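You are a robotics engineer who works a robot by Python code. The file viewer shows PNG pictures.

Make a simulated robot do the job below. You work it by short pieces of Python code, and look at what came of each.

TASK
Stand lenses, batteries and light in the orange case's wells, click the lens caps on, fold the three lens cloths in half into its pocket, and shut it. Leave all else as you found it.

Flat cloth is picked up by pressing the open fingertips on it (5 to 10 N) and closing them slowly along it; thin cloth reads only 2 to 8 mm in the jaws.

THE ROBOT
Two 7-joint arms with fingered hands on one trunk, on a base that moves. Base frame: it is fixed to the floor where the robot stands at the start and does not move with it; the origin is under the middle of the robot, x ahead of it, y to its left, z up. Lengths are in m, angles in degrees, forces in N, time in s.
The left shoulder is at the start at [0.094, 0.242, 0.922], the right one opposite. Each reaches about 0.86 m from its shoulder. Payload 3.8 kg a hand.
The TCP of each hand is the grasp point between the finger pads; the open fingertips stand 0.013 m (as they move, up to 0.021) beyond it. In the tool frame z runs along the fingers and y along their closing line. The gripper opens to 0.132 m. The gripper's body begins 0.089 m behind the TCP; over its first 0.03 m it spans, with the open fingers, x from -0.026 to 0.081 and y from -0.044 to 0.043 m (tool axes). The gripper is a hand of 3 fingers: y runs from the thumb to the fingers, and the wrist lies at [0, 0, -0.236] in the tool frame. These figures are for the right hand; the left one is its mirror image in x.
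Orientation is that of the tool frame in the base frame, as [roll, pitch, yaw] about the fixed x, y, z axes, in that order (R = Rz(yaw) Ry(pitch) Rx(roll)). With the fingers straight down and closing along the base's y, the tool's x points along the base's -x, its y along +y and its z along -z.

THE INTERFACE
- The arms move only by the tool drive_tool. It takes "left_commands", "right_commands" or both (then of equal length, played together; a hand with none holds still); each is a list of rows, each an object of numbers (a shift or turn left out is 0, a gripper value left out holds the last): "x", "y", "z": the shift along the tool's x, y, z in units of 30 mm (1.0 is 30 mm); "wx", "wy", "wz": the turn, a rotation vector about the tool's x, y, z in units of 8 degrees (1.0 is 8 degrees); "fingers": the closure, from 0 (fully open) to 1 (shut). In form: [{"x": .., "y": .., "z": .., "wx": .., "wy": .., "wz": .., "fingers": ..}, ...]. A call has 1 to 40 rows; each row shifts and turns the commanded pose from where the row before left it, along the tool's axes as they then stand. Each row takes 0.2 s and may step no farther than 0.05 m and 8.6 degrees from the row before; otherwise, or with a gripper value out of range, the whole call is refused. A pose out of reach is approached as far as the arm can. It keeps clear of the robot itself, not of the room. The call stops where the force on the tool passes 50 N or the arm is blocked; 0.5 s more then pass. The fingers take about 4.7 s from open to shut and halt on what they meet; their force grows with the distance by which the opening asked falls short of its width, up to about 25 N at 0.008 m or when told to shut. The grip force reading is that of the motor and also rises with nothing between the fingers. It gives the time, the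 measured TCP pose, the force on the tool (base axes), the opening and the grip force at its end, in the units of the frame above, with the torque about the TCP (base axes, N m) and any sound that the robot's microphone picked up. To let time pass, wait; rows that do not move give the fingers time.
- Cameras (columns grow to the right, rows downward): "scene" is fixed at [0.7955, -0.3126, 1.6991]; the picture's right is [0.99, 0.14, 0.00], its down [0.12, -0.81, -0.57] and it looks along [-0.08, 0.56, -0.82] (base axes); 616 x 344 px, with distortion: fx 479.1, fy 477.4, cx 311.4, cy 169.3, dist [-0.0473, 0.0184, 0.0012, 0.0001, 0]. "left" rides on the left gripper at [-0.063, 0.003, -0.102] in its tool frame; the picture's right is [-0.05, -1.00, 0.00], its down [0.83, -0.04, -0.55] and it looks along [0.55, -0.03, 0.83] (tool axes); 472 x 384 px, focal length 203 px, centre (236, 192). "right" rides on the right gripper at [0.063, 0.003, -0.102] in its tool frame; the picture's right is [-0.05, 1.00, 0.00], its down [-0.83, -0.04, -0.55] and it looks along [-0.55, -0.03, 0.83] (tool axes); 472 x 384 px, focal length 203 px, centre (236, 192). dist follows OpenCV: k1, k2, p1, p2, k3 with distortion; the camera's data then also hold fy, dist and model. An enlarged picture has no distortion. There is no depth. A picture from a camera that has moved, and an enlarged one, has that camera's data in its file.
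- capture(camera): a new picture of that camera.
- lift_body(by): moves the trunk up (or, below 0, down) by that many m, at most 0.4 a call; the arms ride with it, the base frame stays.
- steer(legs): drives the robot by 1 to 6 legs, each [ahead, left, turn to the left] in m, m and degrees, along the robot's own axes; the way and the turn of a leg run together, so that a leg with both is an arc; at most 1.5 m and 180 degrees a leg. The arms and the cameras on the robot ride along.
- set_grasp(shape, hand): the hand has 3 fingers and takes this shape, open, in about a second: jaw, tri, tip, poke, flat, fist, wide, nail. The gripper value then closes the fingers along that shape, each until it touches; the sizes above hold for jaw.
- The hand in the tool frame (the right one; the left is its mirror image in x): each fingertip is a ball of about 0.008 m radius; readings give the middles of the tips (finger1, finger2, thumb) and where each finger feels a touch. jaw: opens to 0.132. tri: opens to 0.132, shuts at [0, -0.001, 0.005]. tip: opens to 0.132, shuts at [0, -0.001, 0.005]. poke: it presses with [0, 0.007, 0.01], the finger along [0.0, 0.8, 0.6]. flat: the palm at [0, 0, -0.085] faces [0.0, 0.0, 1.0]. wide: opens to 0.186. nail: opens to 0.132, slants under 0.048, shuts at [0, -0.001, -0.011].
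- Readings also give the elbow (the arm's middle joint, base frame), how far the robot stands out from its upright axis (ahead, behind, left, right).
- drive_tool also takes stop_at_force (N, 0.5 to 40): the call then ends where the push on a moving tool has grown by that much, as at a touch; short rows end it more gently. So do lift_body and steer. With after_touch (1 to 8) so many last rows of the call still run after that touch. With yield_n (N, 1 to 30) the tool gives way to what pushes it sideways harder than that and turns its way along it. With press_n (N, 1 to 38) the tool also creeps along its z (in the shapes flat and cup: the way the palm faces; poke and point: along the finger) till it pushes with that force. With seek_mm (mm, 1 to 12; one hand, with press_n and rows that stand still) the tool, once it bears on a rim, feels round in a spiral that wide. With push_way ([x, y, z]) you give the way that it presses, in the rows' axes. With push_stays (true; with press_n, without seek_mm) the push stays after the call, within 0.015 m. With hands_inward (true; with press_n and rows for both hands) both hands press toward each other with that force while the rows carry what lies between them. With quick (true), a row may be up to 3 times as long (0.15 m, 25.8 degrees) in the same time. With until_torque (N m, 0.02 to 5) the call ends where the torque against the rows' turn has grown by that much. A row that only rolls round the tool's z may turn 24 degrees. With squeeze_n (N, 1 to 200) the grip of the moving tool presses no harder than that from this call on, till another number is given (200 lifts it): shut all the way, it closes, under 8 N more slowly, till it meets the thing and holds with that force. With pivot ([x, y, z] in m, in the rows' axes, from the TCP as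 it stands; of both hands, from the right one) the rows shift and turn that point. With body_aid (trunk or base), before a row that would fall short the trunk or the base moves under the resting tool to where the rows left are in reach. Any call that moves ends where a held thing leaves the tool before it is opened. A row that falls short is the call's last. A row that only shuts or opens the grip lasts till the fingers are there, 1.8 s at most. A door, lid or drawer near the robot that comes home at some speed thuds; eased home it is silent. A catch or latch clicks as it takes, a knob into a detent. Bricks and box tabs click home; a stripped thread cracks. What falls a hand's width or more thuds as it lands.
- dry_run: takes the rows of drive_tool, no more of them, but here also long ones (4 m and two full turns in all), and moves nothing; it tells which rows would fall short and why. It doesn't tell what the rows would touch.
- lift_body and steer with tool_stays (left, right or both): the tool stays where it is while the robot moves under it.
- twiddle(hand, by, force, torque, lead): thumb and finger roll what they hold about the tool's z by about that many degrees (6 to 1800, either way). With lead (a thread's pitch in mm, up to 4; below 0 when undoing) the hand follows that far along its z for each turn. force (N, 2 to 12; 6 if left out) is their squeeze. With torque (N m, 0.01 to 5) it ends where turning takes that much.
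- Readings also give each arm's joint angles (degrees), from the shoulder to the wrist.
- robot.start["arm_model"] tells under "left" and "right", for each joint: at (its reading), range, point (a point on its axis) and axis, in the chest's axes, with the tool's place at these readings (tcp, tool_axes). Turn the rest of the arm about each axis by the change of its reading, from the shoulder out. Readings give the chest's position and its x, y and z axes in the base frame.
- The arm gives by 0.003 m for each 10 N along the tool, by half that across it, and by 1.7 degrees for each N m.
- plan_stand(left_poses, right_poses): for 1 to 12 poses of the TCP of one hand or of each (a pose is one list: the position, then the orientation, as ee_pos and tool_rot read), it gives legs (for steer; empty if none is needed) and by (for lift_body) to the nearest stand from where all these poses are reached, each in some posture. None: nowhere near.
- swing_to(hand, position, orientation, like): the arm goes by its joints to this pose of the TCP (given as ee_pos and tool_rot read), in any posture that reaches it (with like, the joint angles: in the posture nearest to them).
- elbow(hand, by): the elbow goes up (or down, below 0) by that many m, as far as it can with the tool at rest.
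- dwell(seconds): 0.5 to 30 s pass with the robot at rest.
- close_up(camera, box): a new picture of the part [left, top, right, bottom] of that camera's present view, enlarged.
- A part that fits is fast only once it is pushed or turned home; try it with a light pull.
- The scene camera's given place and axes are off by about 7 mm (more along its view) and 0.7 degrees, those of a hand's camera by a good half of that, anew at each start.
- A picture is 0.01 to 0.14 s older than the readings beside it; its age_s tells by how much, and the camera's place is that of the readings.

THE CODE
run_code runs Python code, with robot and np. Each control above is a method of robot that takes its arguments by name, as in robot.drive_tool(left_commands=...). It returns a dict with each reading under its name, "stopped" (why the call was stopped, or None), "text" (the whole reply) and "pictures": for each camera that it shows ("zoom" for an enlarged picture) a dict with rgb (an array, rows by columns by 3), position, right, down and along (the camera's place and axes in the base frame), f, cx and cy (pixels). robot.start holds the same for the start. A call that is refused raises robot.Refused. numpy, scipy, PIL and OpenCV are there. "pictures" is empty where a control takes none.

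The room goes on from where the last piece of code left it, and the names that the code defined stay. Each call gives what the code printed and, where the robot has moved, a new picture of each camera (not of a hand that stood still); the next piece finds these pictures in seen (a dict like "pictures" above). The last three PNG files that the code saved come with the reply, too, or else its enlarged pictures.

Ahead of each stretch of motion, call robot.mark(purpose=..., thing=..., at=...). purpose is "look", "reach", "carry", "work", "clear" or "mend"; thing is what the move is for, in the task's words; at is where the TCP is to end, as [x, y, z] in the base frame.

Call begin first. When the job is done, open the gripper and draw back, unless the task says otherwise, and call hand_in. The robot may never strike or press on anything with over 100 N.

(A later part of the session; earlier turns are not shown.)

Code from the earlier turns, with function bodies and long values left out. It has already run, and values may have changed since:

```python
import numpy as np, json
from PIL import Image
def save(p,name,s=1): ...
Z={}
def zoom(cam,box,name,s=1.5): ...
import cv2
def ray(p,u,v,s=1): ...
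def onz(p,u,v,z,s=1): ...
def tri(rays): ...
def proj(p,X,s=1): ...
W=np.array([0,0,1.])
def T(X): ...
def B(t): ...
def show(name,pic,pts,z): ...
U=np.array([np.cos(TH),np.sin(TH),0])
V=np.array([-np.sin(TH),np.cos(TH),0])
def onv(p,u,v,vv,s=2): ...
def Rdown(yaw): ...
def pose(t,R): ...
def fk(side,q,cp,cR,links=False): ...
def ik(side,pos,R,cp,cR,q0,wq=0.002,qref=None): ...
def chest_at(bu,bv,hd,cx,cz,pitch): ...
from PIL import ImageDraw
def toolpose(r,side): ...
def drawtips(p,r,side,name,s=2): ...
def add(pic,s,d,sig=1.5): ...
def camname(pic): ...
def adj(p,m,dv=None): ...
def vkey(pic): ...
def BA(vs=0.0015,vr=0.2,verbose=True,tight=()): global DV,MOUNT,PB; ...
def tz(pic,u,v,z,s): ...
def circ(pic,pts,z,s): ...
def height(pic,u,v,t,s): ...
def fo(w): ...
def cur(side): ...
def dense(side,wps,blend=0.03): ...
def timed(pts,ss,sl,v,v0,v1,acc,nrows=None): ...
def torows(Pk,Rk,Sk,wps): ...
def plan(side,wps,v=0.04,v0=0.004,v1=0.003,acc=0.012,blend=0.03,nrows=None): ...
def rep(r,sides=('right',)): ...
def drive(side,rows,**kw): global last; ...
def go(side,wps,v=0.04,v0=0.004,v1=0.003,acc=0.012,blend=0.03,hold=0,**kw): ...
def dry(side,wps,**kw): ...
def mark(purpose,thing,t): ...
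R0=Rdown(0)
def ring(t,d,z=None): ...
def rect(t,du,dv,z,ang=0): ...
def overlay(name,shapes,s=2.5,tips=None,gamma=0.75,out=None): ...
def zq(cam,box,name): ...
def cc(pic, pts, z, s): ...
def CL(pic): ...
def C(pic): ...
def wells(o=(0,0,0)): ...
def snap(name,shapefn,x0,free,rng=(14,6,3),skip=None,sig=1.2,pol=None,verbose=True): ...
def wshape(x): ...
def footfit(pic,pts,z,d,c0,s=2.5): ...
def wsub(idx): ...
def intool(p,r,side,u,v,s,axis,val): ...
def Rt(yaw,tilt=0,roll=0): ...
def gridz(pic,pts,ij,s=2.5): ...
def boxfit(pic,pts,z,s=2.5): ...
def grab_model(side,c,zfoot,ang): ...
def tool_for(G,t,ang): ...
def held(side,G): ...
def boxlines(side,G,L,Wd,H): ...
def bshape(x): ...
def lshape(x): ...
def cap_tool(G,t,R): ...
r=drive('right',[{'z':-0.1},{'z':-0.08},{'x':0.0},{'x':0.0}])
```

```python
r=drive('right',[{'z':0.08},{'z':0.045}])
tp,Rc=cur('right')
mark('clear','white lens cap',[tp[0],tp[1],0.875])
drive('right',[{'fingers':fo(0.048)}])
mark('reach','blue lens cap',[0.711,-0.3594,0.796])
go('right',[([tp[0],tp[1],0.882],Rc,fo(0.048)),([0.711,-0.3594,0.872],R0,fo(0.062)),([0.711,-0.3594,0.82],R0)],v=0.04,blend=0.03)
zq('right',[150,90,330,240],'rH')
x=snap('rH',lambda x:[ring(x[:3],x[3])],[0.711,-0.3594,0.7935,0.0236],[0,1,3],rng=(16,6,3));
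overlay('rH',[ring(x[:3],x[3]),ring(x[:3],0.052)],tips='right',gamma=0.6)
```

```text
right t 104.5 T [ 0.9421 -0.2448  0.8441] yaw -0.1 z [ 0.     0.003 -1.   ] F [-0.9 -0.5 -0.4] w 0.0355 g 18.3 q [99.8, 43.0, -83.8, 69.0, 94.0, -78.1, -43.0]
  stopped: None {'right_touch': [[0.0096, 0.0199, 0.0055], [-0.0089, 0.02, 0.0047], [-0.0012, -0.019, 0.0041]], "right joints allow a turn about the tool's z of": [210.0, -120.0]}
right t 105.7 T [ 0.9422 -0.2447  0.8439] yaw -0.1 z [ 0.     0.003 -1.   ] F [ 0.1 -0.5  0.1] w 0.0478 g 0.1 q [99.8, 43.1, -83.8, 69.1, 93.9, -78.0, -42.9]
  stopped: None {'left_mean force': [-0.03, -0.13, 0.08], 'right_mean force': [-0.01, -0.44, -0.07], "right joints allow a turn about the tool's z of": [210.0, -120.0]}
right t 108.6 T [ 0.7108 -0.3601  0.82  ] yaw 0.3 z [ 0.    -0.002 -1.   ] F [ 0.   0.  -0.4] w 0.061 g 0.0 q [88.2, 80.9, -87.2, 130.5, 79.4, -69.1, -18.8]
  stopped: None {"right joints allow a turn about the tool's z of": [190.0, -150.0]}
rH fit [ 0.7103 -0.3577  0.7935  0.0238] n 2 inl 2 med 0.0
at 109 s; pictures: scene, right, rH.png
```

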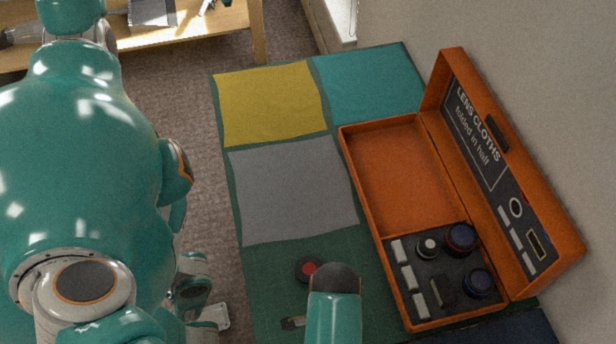

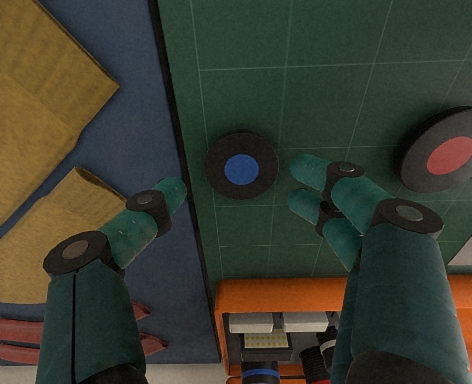

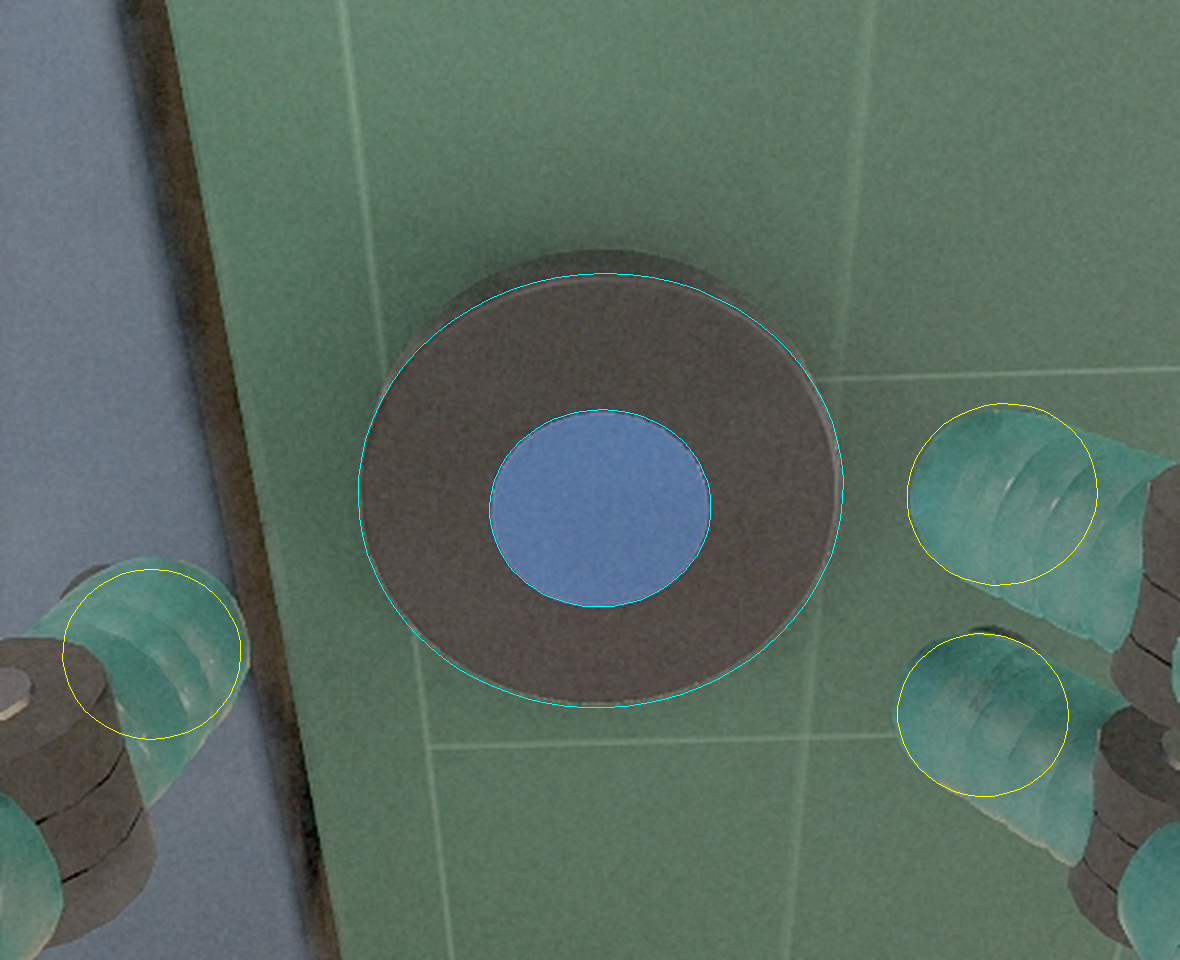

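```python
def dotfit(name,col,z):
    a=Z[name]['rgb'].astype(float);R_,G_,B_=a[...,0],a[...,1],a[...,2]
    m={'blue':(B_>R_*1.5)&(B_>G_*1.25),'red':(R_>G_*1.9)&(G_<B_*1.6+8)}[col].astype(np.uint8)
    m=cv2.morphologyEx(m,cv2.MORPH_OPEN,np.ones((3,3),np.uint8))
    cs,_=cv2.findContours(m,cv2.RETR_EXTERNAL,cv2.CHAIN_APPROX_NONE)
    cs=[c for c in cs if len(c)>60]
    k=min(cs,key=lambda c:np.linalg.norm(c[:,0].mean(0)-[236,225]))[:,0]+0.5
    return circ(name,k[::3],z,1)
c,d=dotfit('rH','blue',0.7935);print(c,d)
r=go('right',[([c[0],c[1]-0.0005,0.814],R0),([c[0],c[1]-0.0005,0.792],R0)],v=0.006,v0=0.003,v1=0.002,blend=0.003,stop_at_force=2)
r=drive('right',[{'fingers':fo(0.038)}],squeeze_n=10)
assert all(x is not None for x in r['right_touch'])
tp,Rl=cur('right');zc=tp[2]-0.0023
zq('right',[160,105,320,250],'rI');c,d=dotfit('rI','blue',zc);print(c,d)
G=grab_model('right',c,zc,0);print(G[0])
t=cap_tool(G,[1.0075,-0.336,0.879],Rl)
mark('carry','blue lens cap',[t[0],t[1],0.855])
go('right',[([tp[0],tp[1],0.875],None),([t[0]-0.04,t[1],0.888],Rl),(t,Rl)],v=0.04,blend=0.035)
zq('right',[160,85,320,245],'rJ');overlay('rJ',[ring([1.0075,-0.336,0.845],0.051),ring([1.0071,-0.3358,0.8095],0.055)],gamma=0.55)
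```

```text
[ 0.7104 -0.3577] 0.023700136739921114
right t 110.5 T [ 0.7108 -0.3577  0.7961] yaw -0.2 z [ 0.  0. -1.] F [-0.1 -0.9  1.9] w 0.061 g 0.0 q [86.9, 78.7, -89.9, 129.0, 76.0, -66.7, -17.0]
  stopped: stopped in row 5 (right hand): the force on the tool changed by as much as was asked; the commanded pose now lies on the row's line, as far along as the tool got {'right_touch': [[0.0146, 0.0398, 0.0143], None, None], "right joints allow a turn about the tool's z of": [190.0, -150.0], 'stopped in row 5 (right hand)': "the force on the tool changed by as much as was asked; the commanded pose now lies on the row's line, as far along as the tool got"}
right t 111.6 T [ 0.7106 -0.358   0.7962] yaw -0.3 z [-0.    -0.002 -1.   ] F [ 0.5 -0.1  0.2] w 0.0463 g 10.2 q [86.9, 78.7, -89.9, 129.1, 75.9, -66.8, -16.9]
  stopped: None {'left_mean force': [-0.12, 0.06, -0.04], 'right_mean force': [0.3, -0.26, 0.72], 'right_touch': [[0.0099, 0.0263, 0.0064], [-0.0102, 0.0248, 0.0053], [0.0003, -0.0248, 0.0042]], "right joints allow a turn about the tool's z of": [190.0, -150.0]}
[ 0.7103 -0.3573] 0.023760676383593693
[0.0003 0.0007 0.0023]
right t 114.6 T [ 1.0077 -0.3363  0.8804] yaw 0.0 z [-0.002 -0.005 -1.   ] F [ 0.1 -0.3 -0.2] w 0.0458 g 10.0 q [101.6, 41.2, -82.0, 43.3, 97.2, -83.7, -66.5]
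  stopped: None {'right_touch': [[0.0084, 0.0258, 0.0047], [-0.0092, 0.0251, 0.0046], [0.0013, -0.0253, 0.0037]], "right joints allow a turn about the tool's z of": [240.0, -100.0]}
at 115 s; pictures: scene, right, rJ.png
```

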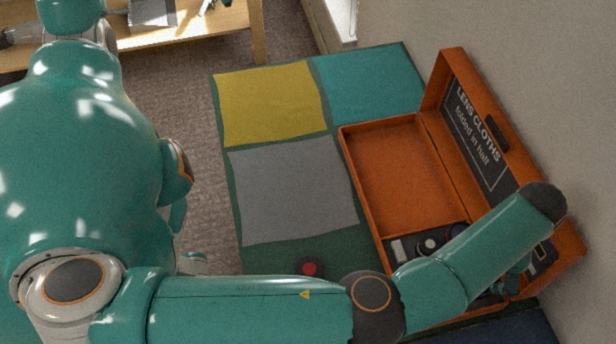

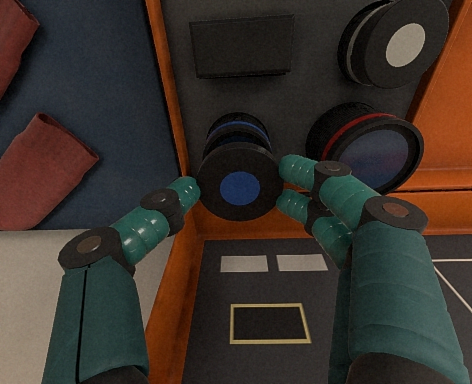

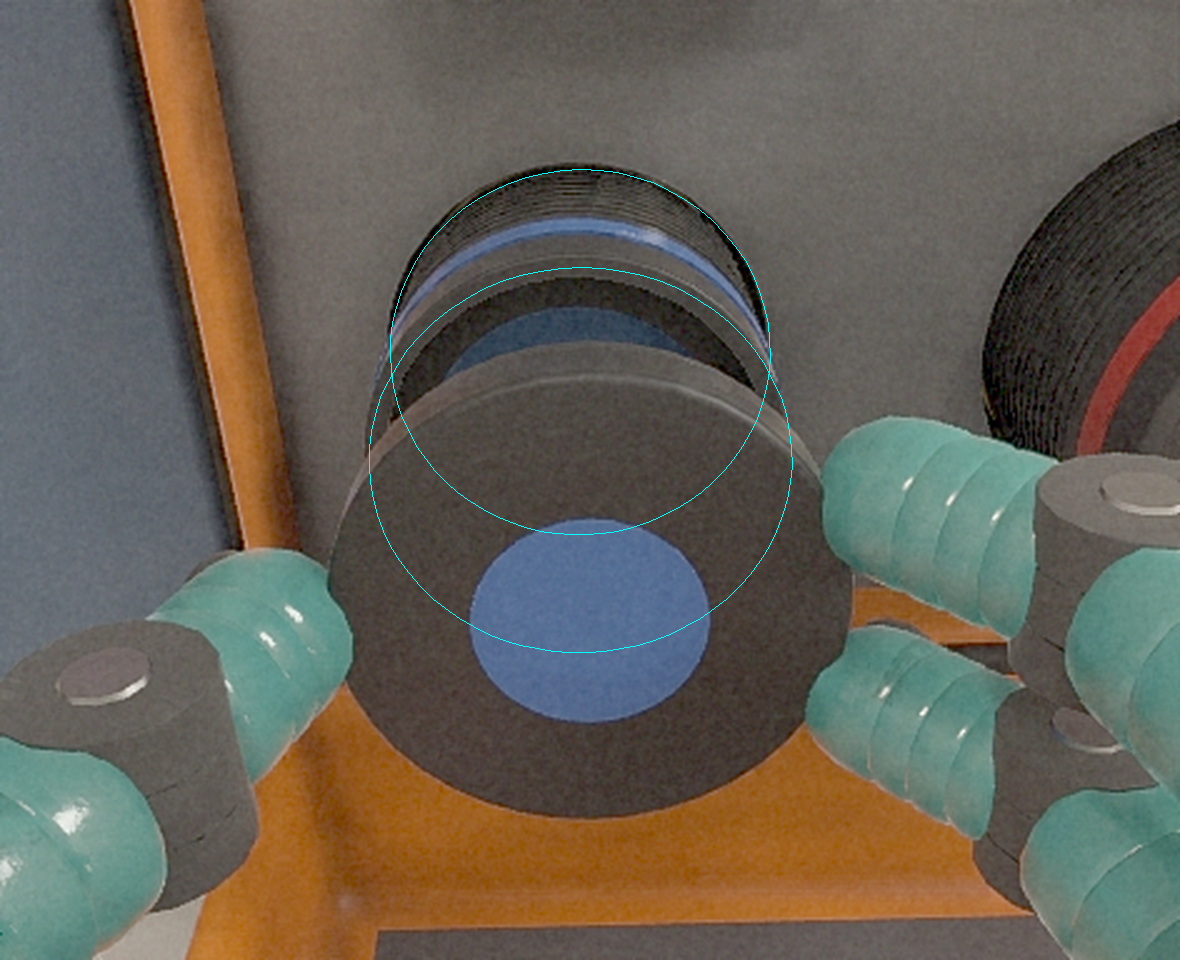

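```python
zl=0.845;c0=np.array([1.006,-0.3365])
f2=footfit('rJ',[(393,420),(420,357),(490,297),(580,277),(670,300),(757,392)],zl,0.0463,c0)
f3=footfit('rJ',[(446,376),(500,327),(575,306),(640,320),(692,358)],zl-0.0025,0.037,c0)
f1=footfit('rJ',[(470,287),(580,254),(690,288)],zl,0.0505,c0)
print(f1,f2,f3)
h=held('right',G)[0];c,d=dotfit('rJ','blue',h[2]);print(h,c,d)
G=grab_model('right',c,h[2],0)
cl=(f1+f2+f3)/3
t=cap_tool(G,[cl[0],cl[1],0.847],Rl);tp=cur('right')[0]
r=go('right',[([t[0],t[1],tp[2]-0.008],Rl),(t,Rl)],v=0.006,v0=0.003,v1=0.002,blend=0.003,stop_at_force=2.5)
print(held('right',G))
zq('right',[160,95,320,245],'rK');overlay('rK',[ring([cl[0],cl[1],zl],0.051)],gamma=0.55)
```

```text
[ 1.0061 -0.3362] [ 1.0064 -0.3362] [ 1.0057 -0.3365]
[ 1.0074 -0.3356  0.8781] [ 1.0074 -0.3353] 0.02379299516433834
right t 116.4 T [ 1.0066 -0.3369  0.8564] yaw -0.6 z [ 0.002  0.003 -1.   ] F [ 0.4 -0.4  0.3] w 0.0458 g 10.0 q [99.2, 40.8, -81.3, 43.4, 96.2, -81.5, -66.1]
  stopped: stopped in row 6 (right hand): the force on the tool changed by as much as was asked; the commanded pose now lies on the row's line, as far along as the tool got {'right_touch': [[0.0101, 0.0259, 0.0049], [-0.0103, 0.0243, 0.0051], [0.0016, -0.0251, 0.0039]], "right joints allow a turn about the tool's z of": [240.0, -100.0], 'stopped in row 6 (right hand)': "the force on the tool changed by as much as was asked; the commanded pose now lies on the row's line, as far along as the tool got"}
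(array([ 1.0063, -0.3359,  0.8541]), np.float64(-0.6008726584231993))
at 116 s; pictures: scene, right, rK.png
```

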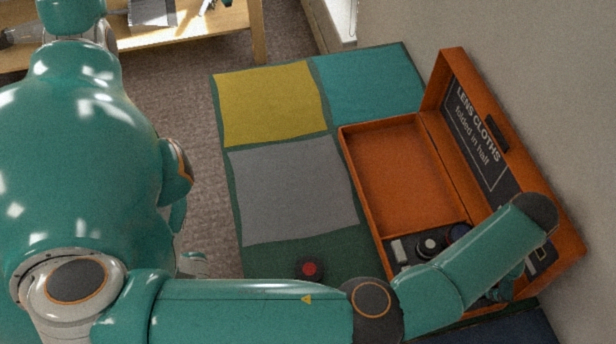

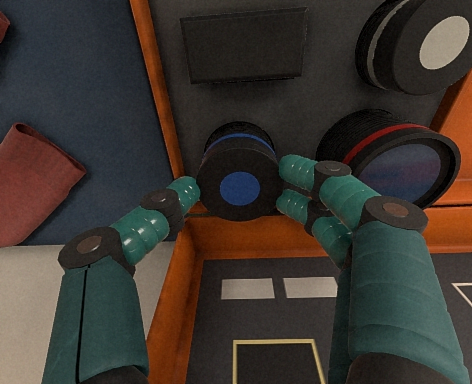

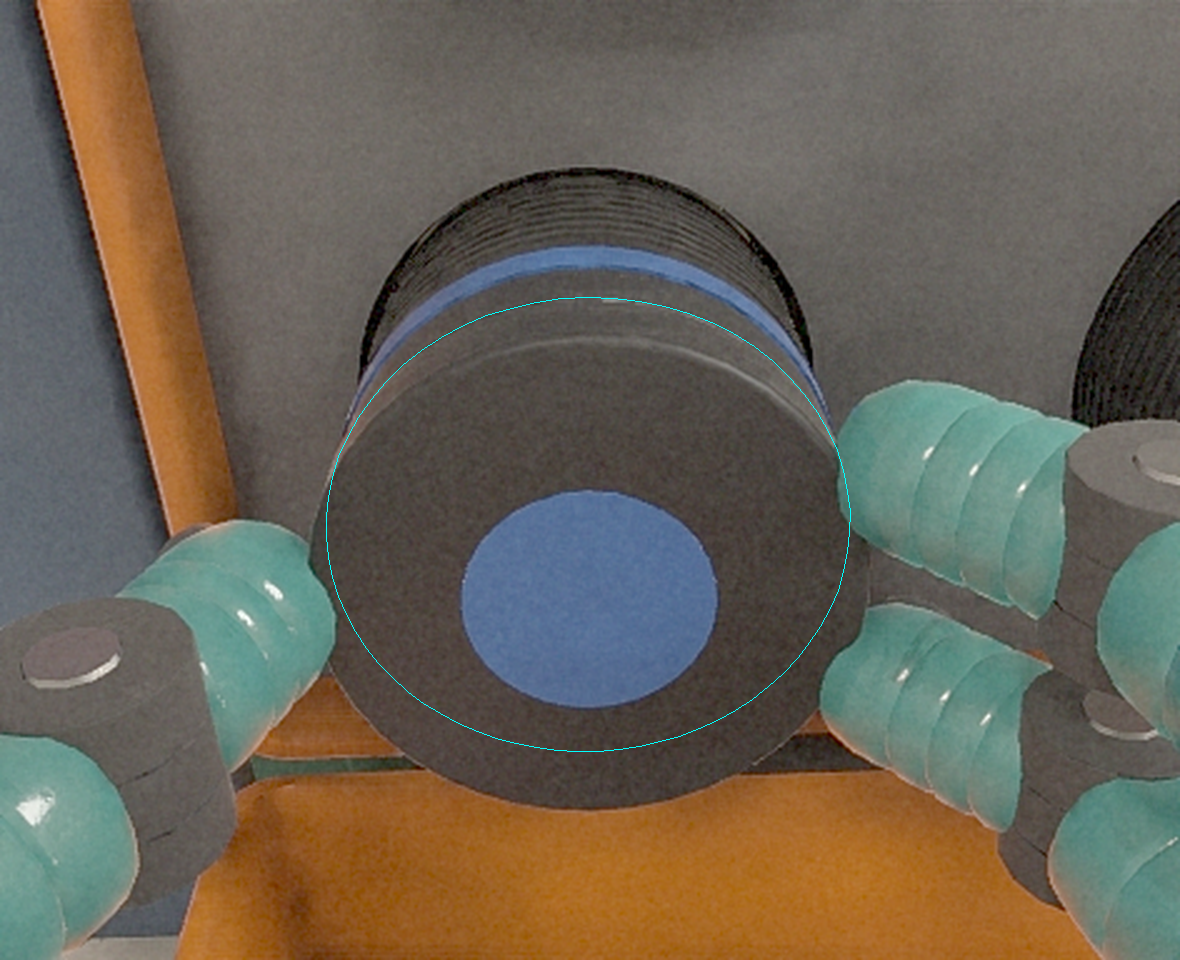

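```python
tp=cur('right')[0]
mark('work','blue lens cap',[tp[0],tp[1],0.854])
r=drive('right',[{'x':0.0}]*8,press_n=14,squeeze_n=18)
if 'snap' in str(r.get('heard','')) or 'click' in str(r.get('heard','')):
    r=drive('right',[{'z':-0.14},{'z':-0.16},{'z':-0.12},{'x':0.0},{'x':0.0}])
zq('right',[160,95,320,245],'rL');overlay('rL',[],gamma=0.55)
```

```text
right t 118.2 T [ 1.0073 -0.3368  0.8534] yaw -0.5 z [ 0.005  0.005 -1.   ] F [-1.5 -0.9 13.1] w 0.0458 g 17.9 q [98.7, 40.4, -81.1, 42.7, 95.9, -81.1, -66.5]
  stopped: None {'left_mean force': [0.09, -0.11, -0.13], 'right_mean force': [-0.64, -1.52, 11.39], 'right_touch': [[0.0084, 0.026, 0.0042], [-0.0101, 0.0252, 0.0041], [0.0015, -0.0246, 0.004]], "right joints allow a turn about the tool's z of": [240.0, -100.0], 'heard': 'snap'}
right t 119.4 T [ 1.007  -0.3367  0.858 ] yaw -0.6 z [ 0.002  0.002 -1.   ] F [ 0.2 -0.2 -1.6] w 0.0456 g 18.0 q [99.2, 40.8, -80.9, 43.5, 95.8, -81.8, -65.9]
  stopped: None {'left_mean force': [-0.11, -0.02, -0.09], 'right_mean force': [0.2, -0.04, -1.42], 'right_touch': [[0.0081, 0.0259, 0.0043], [-0.0106, 0.0252, 0.0038], [0.001, -0.0252, 0.0036]], "right joints allow a turn about the tool's z of": [240.0, -100.0]}
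at 119 s; pictures: scene, rL.png
```

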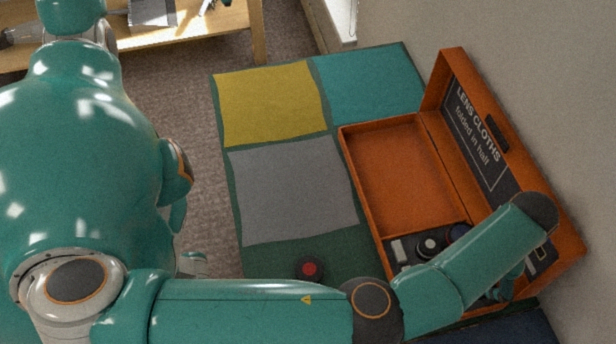

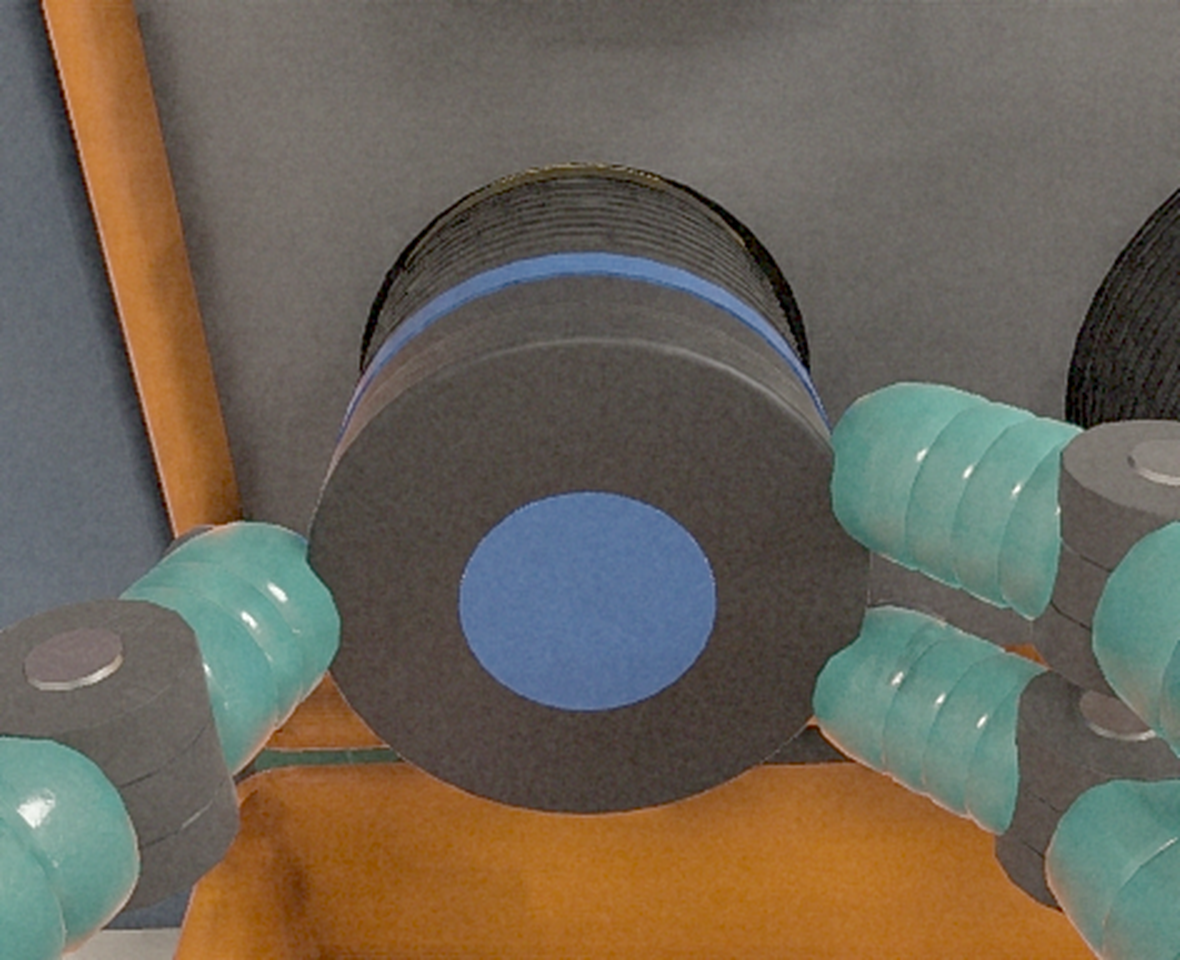

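```python
r=drive('right',[{'z':0.07},{'z':0.04}])
tp,Rc=cur('right')
mark('clear','blue lens cap',[tp[0],tp[1],0.885])
drive('right',[{'fingers':fo(0.057)}])
mark('reach','red lens cap',[0.7058,-0.222,0.796])
go('right',[([tp[0],tp[1],0.893],Rc,fo(0.057)),([0.7058,-0.222,0.875],R0,fo(0.070)),([0.7058,-0.222,0.82],R0)],v=0.04,blend=0.03)
zq('right',[150,90,330,240],'rM');c,d=dotfit('rM','red',0.7935);print(c,d)
assert np.linalg.norm(c-[0.7058,-0.222])<0.006 and abs(d-0.0272)<0.002
r=go('right',[([c[0],c[1]-0.0005,0.814],R0),([c[0],c[1]-0.0005,0.792],R0)],v=0.006,v0=0.003,v1=0.002,blend=0.003,stop_at_force=2)
r=drive('right',[{'fingers':fo(0.046)}],squeeze_n=10)
assert all(x is not None for x in r['right_touch'])
tp,Rl=cur('right');zc=tp[2]-0.0023
zq('right',[160,105,320,250],'rN');c,d=dotfit('rN','red',zc);print(c,d)
G=grab_model('right',c,zc,0);print(G[0])
t=cap_tool(G,[1.006,-0.246,0.890],Rl)
mark('carry','red lens cap',[t[0],t[1],0.866])
go('right',[([tp[0],tp[1],0.88],None),([t[0]-0.05,t[1],0.899],Rl),(t,Rl)],v=0.04,blend=0.035)
zq('right',[155,80,325,250],'rO');overlay('rO',[ring([1.006,-0.246,0.856],0.059),ring([1.006,-0.2455,0.8085],0.063)],gamma=0.55)
```

```text
right t 120.2 T [ 1.007  -0.337   0.8549] yaw -0.6 z [ 0.002  0.002 -1.   ] F [ 0.1 -0.1 -1.6] w 0.0456 g 17.5 q [98.9, 40.5, -80.8, 43.1, 95.7, -81.6, -66.2]
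  stopped: None {'right_touch': [[0.009, 0.0258, 0.0053], [-0.0103, 0.0245, 0.0036], [0.0006, -0.0253, 0.0042]], "right joints allow a turn about the tool's z of": [240.0, -100.0]}
right t 121.4 T [ 1.007  -0.337   0.8552] yaw -0.6 z [ 0.002  0.002 -1.   ] F [ 0.  -0.2 -0.4] w 0.0557 g 0.0 q [98.9, 40.6, -80.8, 43.1, 95.7, -81.6, -66.2]
  stopped: None {'left_mean force': [-0.15, -0.06, -0.12], 'right_mean force': [0.23, -0.2, -0.78], "right joints allow a turn about the tool's z of": [240.0, -100.0]}
right t 124.4 T [ 0.7054 -0.2226  0.8208] yaw 0.3 z [-0.002  0.003 -1.   ] F [-0.  -0.1  0. ] w 0.0684 g 0.0 q [94.5, 56.1, -86.7, 126.5, 78.7, -75.5, 2.1]
  stopped: None {"right joints allow a turn about the tool's z of": [170.0, -170.0]}
[ 0.7062 -0.2209] 0.027542694068181453
right t 126.3 T [ 0.7056 -0.2222  0.796 ] yaw -0.1 z [-0.003 -0.003 -1.   ] F [-0.1 -0.4  1.6] w 0.0691 g 0.1 q [91.9, 54.2, -88.2, 124.5, 75.3, -74.5, 2.6]
  stopped: stopped in row 5 (right hand): the force on the tool changed by as much as was asked; the commanded pose now lies on the row's line, as far along as the tool got {'right_touch': [None, [-0.0121, 0.0441, 0.0137], None], "right joints allow a turn about the tool's z of": [180.0, -180.0], 'stopped in row 5 (right hand)': "the force on the tool changed by as much as was asked; the commanded pose now lies on the row's line, as far along as the tool got"}
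right t 127.2 T [ 0.7059 -0.2219  0.796 ] yaw -0.1 z [-0.003 -0.003 -1.   ] F [0.1 1.1 1.4] w 0.0535 g 10.7 q [92.0, 54.2, -88.2, 124.5, 75.3, -74.5, 2.7]
  stopped: None {'left_mean force': [-0.04, 0.02, -0.03], 'right_mean force': [-0.28, 0.44, 1.41], 'right_touch': [[0.0103, 0.0286, 0.0046], [-0.0099, 0.0318, 0.0089], [-0.0012, -0.0286, 0.0044]], "right joints allow a turn about the tool's z of": [180.0, -180.0]}
[ 0.7061 -0.2204] 0.027504725125748388
[-0.0003  0.0015  0.0023]
right t 130.2 T [ 1.005  -0.2474  0.8921] yaw -0.0 z [-0.005  0.002 -1.   ] F [-0.1  0.2 -0.1] w 0.053 g 10.0 q [104.3, 31.7, -79.6, 39.7, 95.2, -85.9, -60.1]
  stopped: None {'right_touch': [[0.0096, 0.0292, 0.0051], [-0.0095, 0.0297, 0.0048], [-0.0011, -0.0281, 0.0042]], "right joints allow a turn about the tool's z of": [230.0, -110.0]}
at 130 s; pictures: scene, right, rO.png
```

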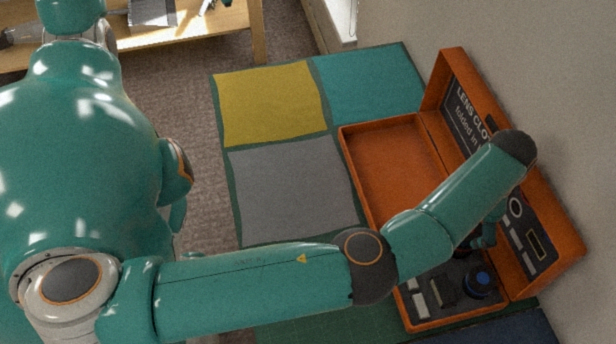

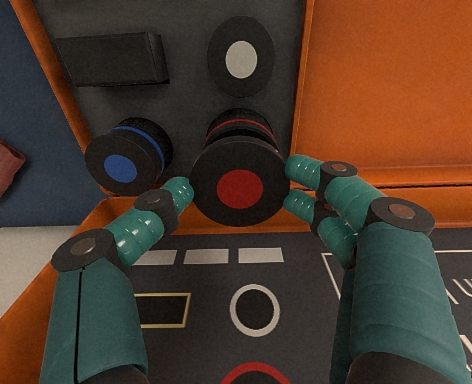

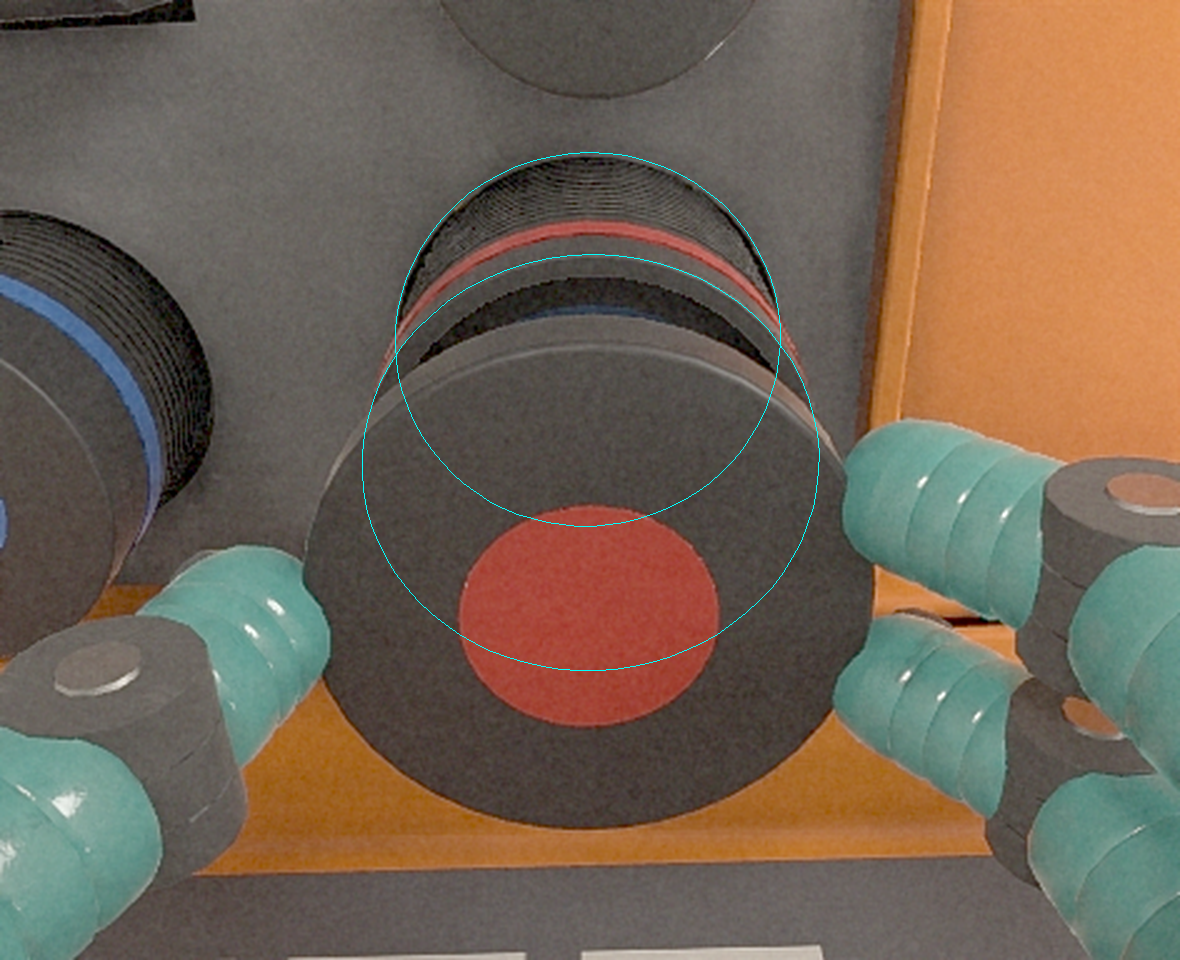

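```python
zl=0.856;c0=np.array([1.006,-0.246])
f2=footfit('rO',[(422,359),(500,298),(593,277),(690,299),(772,362)],zl,0.0543,c0)
f3=footfit('rO',[(540,316),(590,306),(645,317)],zl-0.0025,0.045,c0)
print(f2,f3)
h=held('right',G)[0];c,d=dotfit('rO','red',h[2]);print(h,c,d)
G=grab_model('right',c,h[2],0)
cl=0.75*f2+0.25*f3
t=cap_tool(G,[cl[0],cl[1],0.858],Rl);tp=cur('right')[0]
r=go('right',[([t[0],t[1],tp[2]-0.008],Rl),(t,Rl)],v=0.006,v0=0.003,v1=0.002,blend=0.003,stop_at_force=2.5)
h=held('right',G);print(h)
zq('right',[155,90,325,250],'rP');overlay('rP',[ring([cl[0],cl[1],zl],0.059)],gamma=0.55)
if np.linalg.norm(h[0][:2]-cl)<0.0013 and r['stopped']:
    tp=cur('right')[0]
    mark('work','red lens cap',[tp[0],tp[1],tp[2]-0.002])
    r=drive('right',[{'x':0.0}]*8,press_n=14,squeeze_n=18)
    if 'snap' in str(r.get('heard','')):
        r=drive('right',[{'z':-0.14},{'z':-0.16},{'z':-0.12},{'x':0.0},{'x':0.0}])
    zq('right',[155,90,325,250],'rQ');overlay('rQ',[],gamma=0.55)
```

```text
[ 1.0063 -0.2456] [ 1.0061 -0.2462]
[ 1.0052 -0.2459  0.8898] [ 1.0054 -0.2468] 0.02784276859206262
right t 132.1 T [ 1.0058 -0.2469  0.8685] yaw -0.0 z [ 0.005 -0.009 -1.   ] F [-0.3  0.4  1.1] w 0.0528 g 10.0 q [102.4, 30.5, -79.8, 39.1, 93.5, -83.8, -59.9]
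  stopped: stopped in row 6 (right hand): the force on the tool changed by as much as was asked; the commanded pose now lies on the row's line, as far along as the tool got {'right_touch': [[0.0095, 0.029, 0.0054], [-0.0092, 0.0302, 0.0049], [-0.0006, -0.0285, 0.0037]], "right joints allow a turn about the tool's z of": [230.0, -110.0], 'stopped in row 6 (right hand)': "the force on the tool changed by as much as was asked; the commanded pose now lies on the row's line, as far along as the tool got"}
(array([ 1.0062, -0.2463,  0.8662]), np.float64(0.00314169313355194))
right t 133.8 T [ 1.006  -0.2466  0.8652] yaw -0.0 z [ 0.009 -0.005 -1.   ] F [-1.4 -1.2 14.1] w 0.0523 g 18.3 q [101.9, 30.3, -79.5, 38.8, 93.2, -83.3, -60.0]
  stopped: None {'left_mean force': [0.08, -0.03, 0.11], 'right_mean force': [-0.57, -1.32, 10.52], 'right_touch': [[0.0097, 0.0289, 0.0058], [-0.0085, 0.0298, 0.005], [-0.0016, -0.0292, 0.004]], "right joints allow a turn about the tool's z of": [230.0, -110.0], 'heard': 'snap'}
right t 134.9 T [ 1.006  -0.2474  0.8703] yaw -0.0 z [ 0.005 -0.01  -1.   ] F [-0.   0.5 -2.1] w 0.0523 g 18.1 q [102.4, 30.6, -79.2, 39.4, 93.1, -84.2, -59.8]
  stopped: None {'left_mean force': [0.08, -0.22, -0.22], 'right_mean force': [-0.22, 0.17, -2.01], 'right_touch': [[0.0103, 0.0291, 0.0054], [-0.0094, 0.0294, 0.0042], [-0.0011, -0.0272, 0.0043]], "right joints allow a turn about the tool's z of": [230.0, -110.0]}
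at 135 s; pictures: scene, right, rP.png, rQ.png
```

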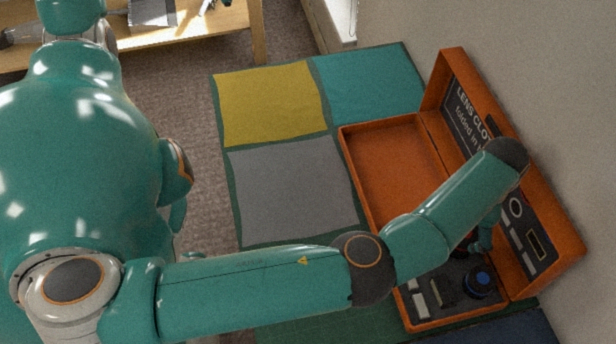

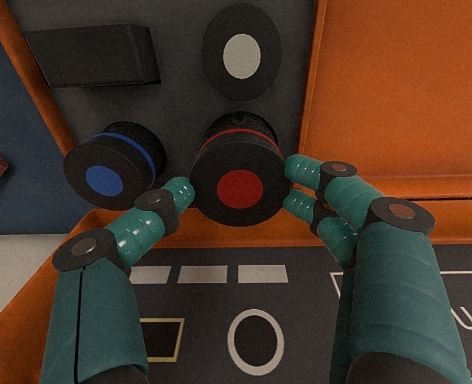

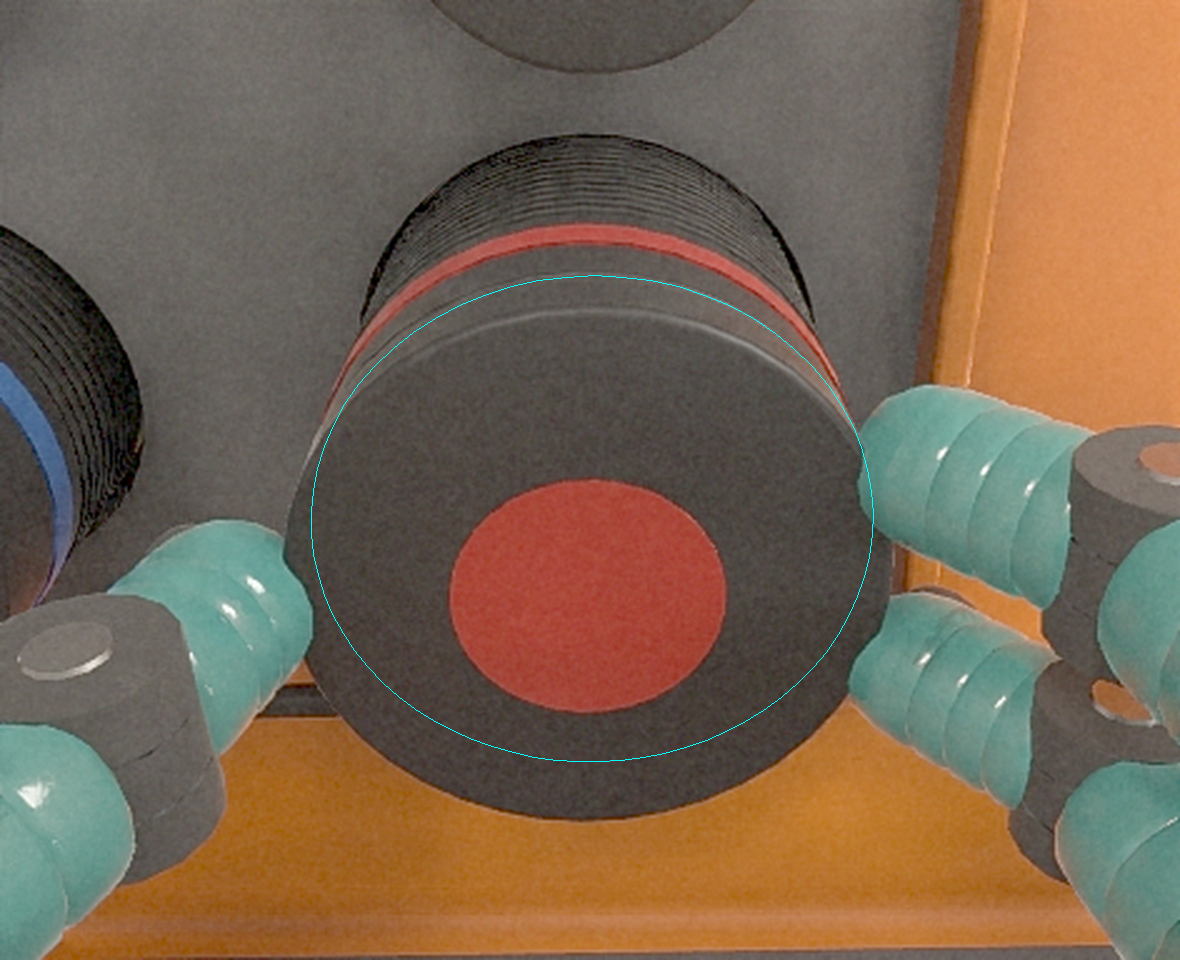

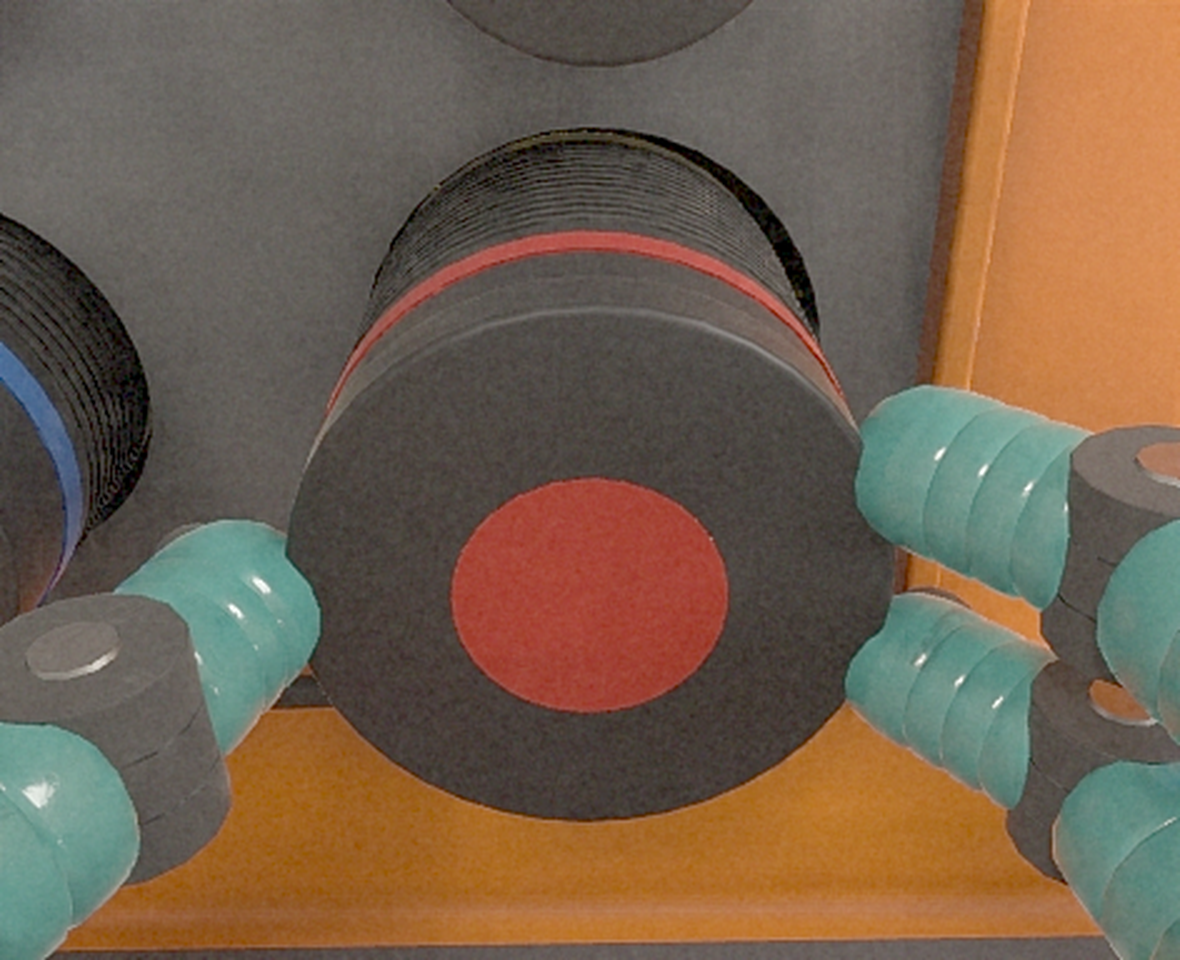

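```python
r=drive('right',[{'z':0.075},{'z':0.05}])
tp,Rc=cur('right')
mark('clear','red lens cap',[tp[0],tp[1],0.9])
drive('right',[{'fingers':fo(0.065)}])
def rectify(name,ur,vr,z,res=0.0008,grid=0.05,out=None,gamma=0.8,extra=()):
    p=C(name);us=np.arange(ur[1],ur[0],-res);vs=np.arange(vr[1],vr[0],-res)
    UU,VV=np.meshgrid(us,vs,indexing='ij');X=UU[...,None]*U+VV[...,None]*V+z*W
    uv=proj(p,X.reshape(-1,3)).reshape(len(us),len(vs),2).astype(np.float32)-0.5
    a=cv2.remap(Z[name]['rgb'].astype(np.uint8),uv[...,0],uv[...,1],cv2.INTER_CUBIC)
    a=(255*(a/255.)**gamma).astype(np.uint8)
    im=Image.fromarray(a);d=ImageDraw.Draw(im)
    if grid:
        for u in np.arange(np.ceil(ur[0]/grid)*grid,ur[1],grid):
            y=(ur[1]-u)/res;d.line([(0,y),(12,y)],fill=(255,255,255));d.text((14,y-5),f'{u:.2f}',fill=(255,255,255))
            for v in np.arange(np.ceil(vr[0]/grid)*grid,vr[1],grid):
                x=(vr[1]-v)/res;d.line([(x-3,y),(x+3,y)],fill=(255,255,255));d.line([(x,y-3),(x,y+3)],fill=(255,255,255))
        for v in np.arange(np.ceil(vr[0]/grid)*grid,vr[1],grid):
            x=(vr[1]-v)/res;d.text((x-12,2),f'{v:.2f}',fill=(255,255,255))
    im.save((out or name+'_top')+'.png');return a
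zq('scene',[200,30,480,255],'sc');rectify('sc',(0.55,1.15),(-0.25,0.45),0.785,res=0.0007)
for nm,pic,pts in [('yellow','s3',[(66,241),(541,168),(655,524),(126,616)]),('teal','s3',[(571,153),(1021,82),(687,505)]),('grey','s4',[(110,212),(538,138),(656,503),(175,600)])]:
    print(nm,np.array([tz(pic,a,b_,0.785,2) for a,b_ in pts])[:,:2].tolist())
print('pocket floor',[tz('s4',a,b_,0.79,2) for a,b_ in [(592,146),(878,97),(1068,484)]])
print('rim',[tz('s4',a,b_,0.822,2) for a,b_ in [(578,116),(884,56),(568,108),(895,46)]])
```

```text
right t 135.7 T [ 1.0065 -0.2476  0.8672] yaw -0.0 z [ 0.005 -0.01  -1.   ] F [ 0.4 -0.3  0.1] w 0.0523 g 18.4 q [102.1, 30.3, -79.2, 38.8, 92.9, -83.9, -60.1]
  stopped: None {'right_touch': [[0.01, 0.0283, 0.0049], [-0.0088, 0.0302, 0.0049], [-0.0021, -0.0293, 0.0033]], "right joints allow a turn about the tool's z of": [230.0, -110.0]}
right t 136.9 T [ 1.0065 -0.2474  0.8667] yaw -0.0 z [ 0.005 -0.01  -1.   ] F [ 0.1 -0.   0.3] w 0.0643 g 0.1 q [102.1, 30.2, -79.2, 38.8, 92.9, -83.9, -60.1]
  stopped: None {'left_mean force': [0.07, -0.23, -0.24], 'right_mean force': [0.44, -0.09, 0.48], "right joints allow a turn about the tool's z of": [230.0, -110.0]}
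yellow [[0.5885413015312511, 0.38394129984999875], [0.8422680608180392, 0.37534993327123206], [0.8367365868354977, 0.12427915583447553], [0.5831922633430833, 0.13231242167372756]]
teal [[0.8606622163063138, 0.38257949667574426], [1.1144013839350413, 0.3755957919053467], [0.8547607709773979, 0.1317861285215798]]
grey [[0.5869348984536883, 0.11596764071911055], [0.8412913096173104, 0.10715938579379823], [0.8357747723361163, -0.142607643645967], [0.5825433304095559, -0.13513600732479636]]
pocket floor [array([0.8692, 0.0897, 0.79  ]), array([1.0457, 0.083 , 0.79  ]), array([ 1.0467, -0.1876,  0.79  ])]
rim [array([0.8588, 0.0889, 0.822 ]), array([1.0453, 0.0878, 0.822 ]), array([0.8549, 0.096 , 0.822 ]), array([1.0544, 0.0935, 0.822 ])]
at 137 s; pictures: scene, right, sc_top.png
```

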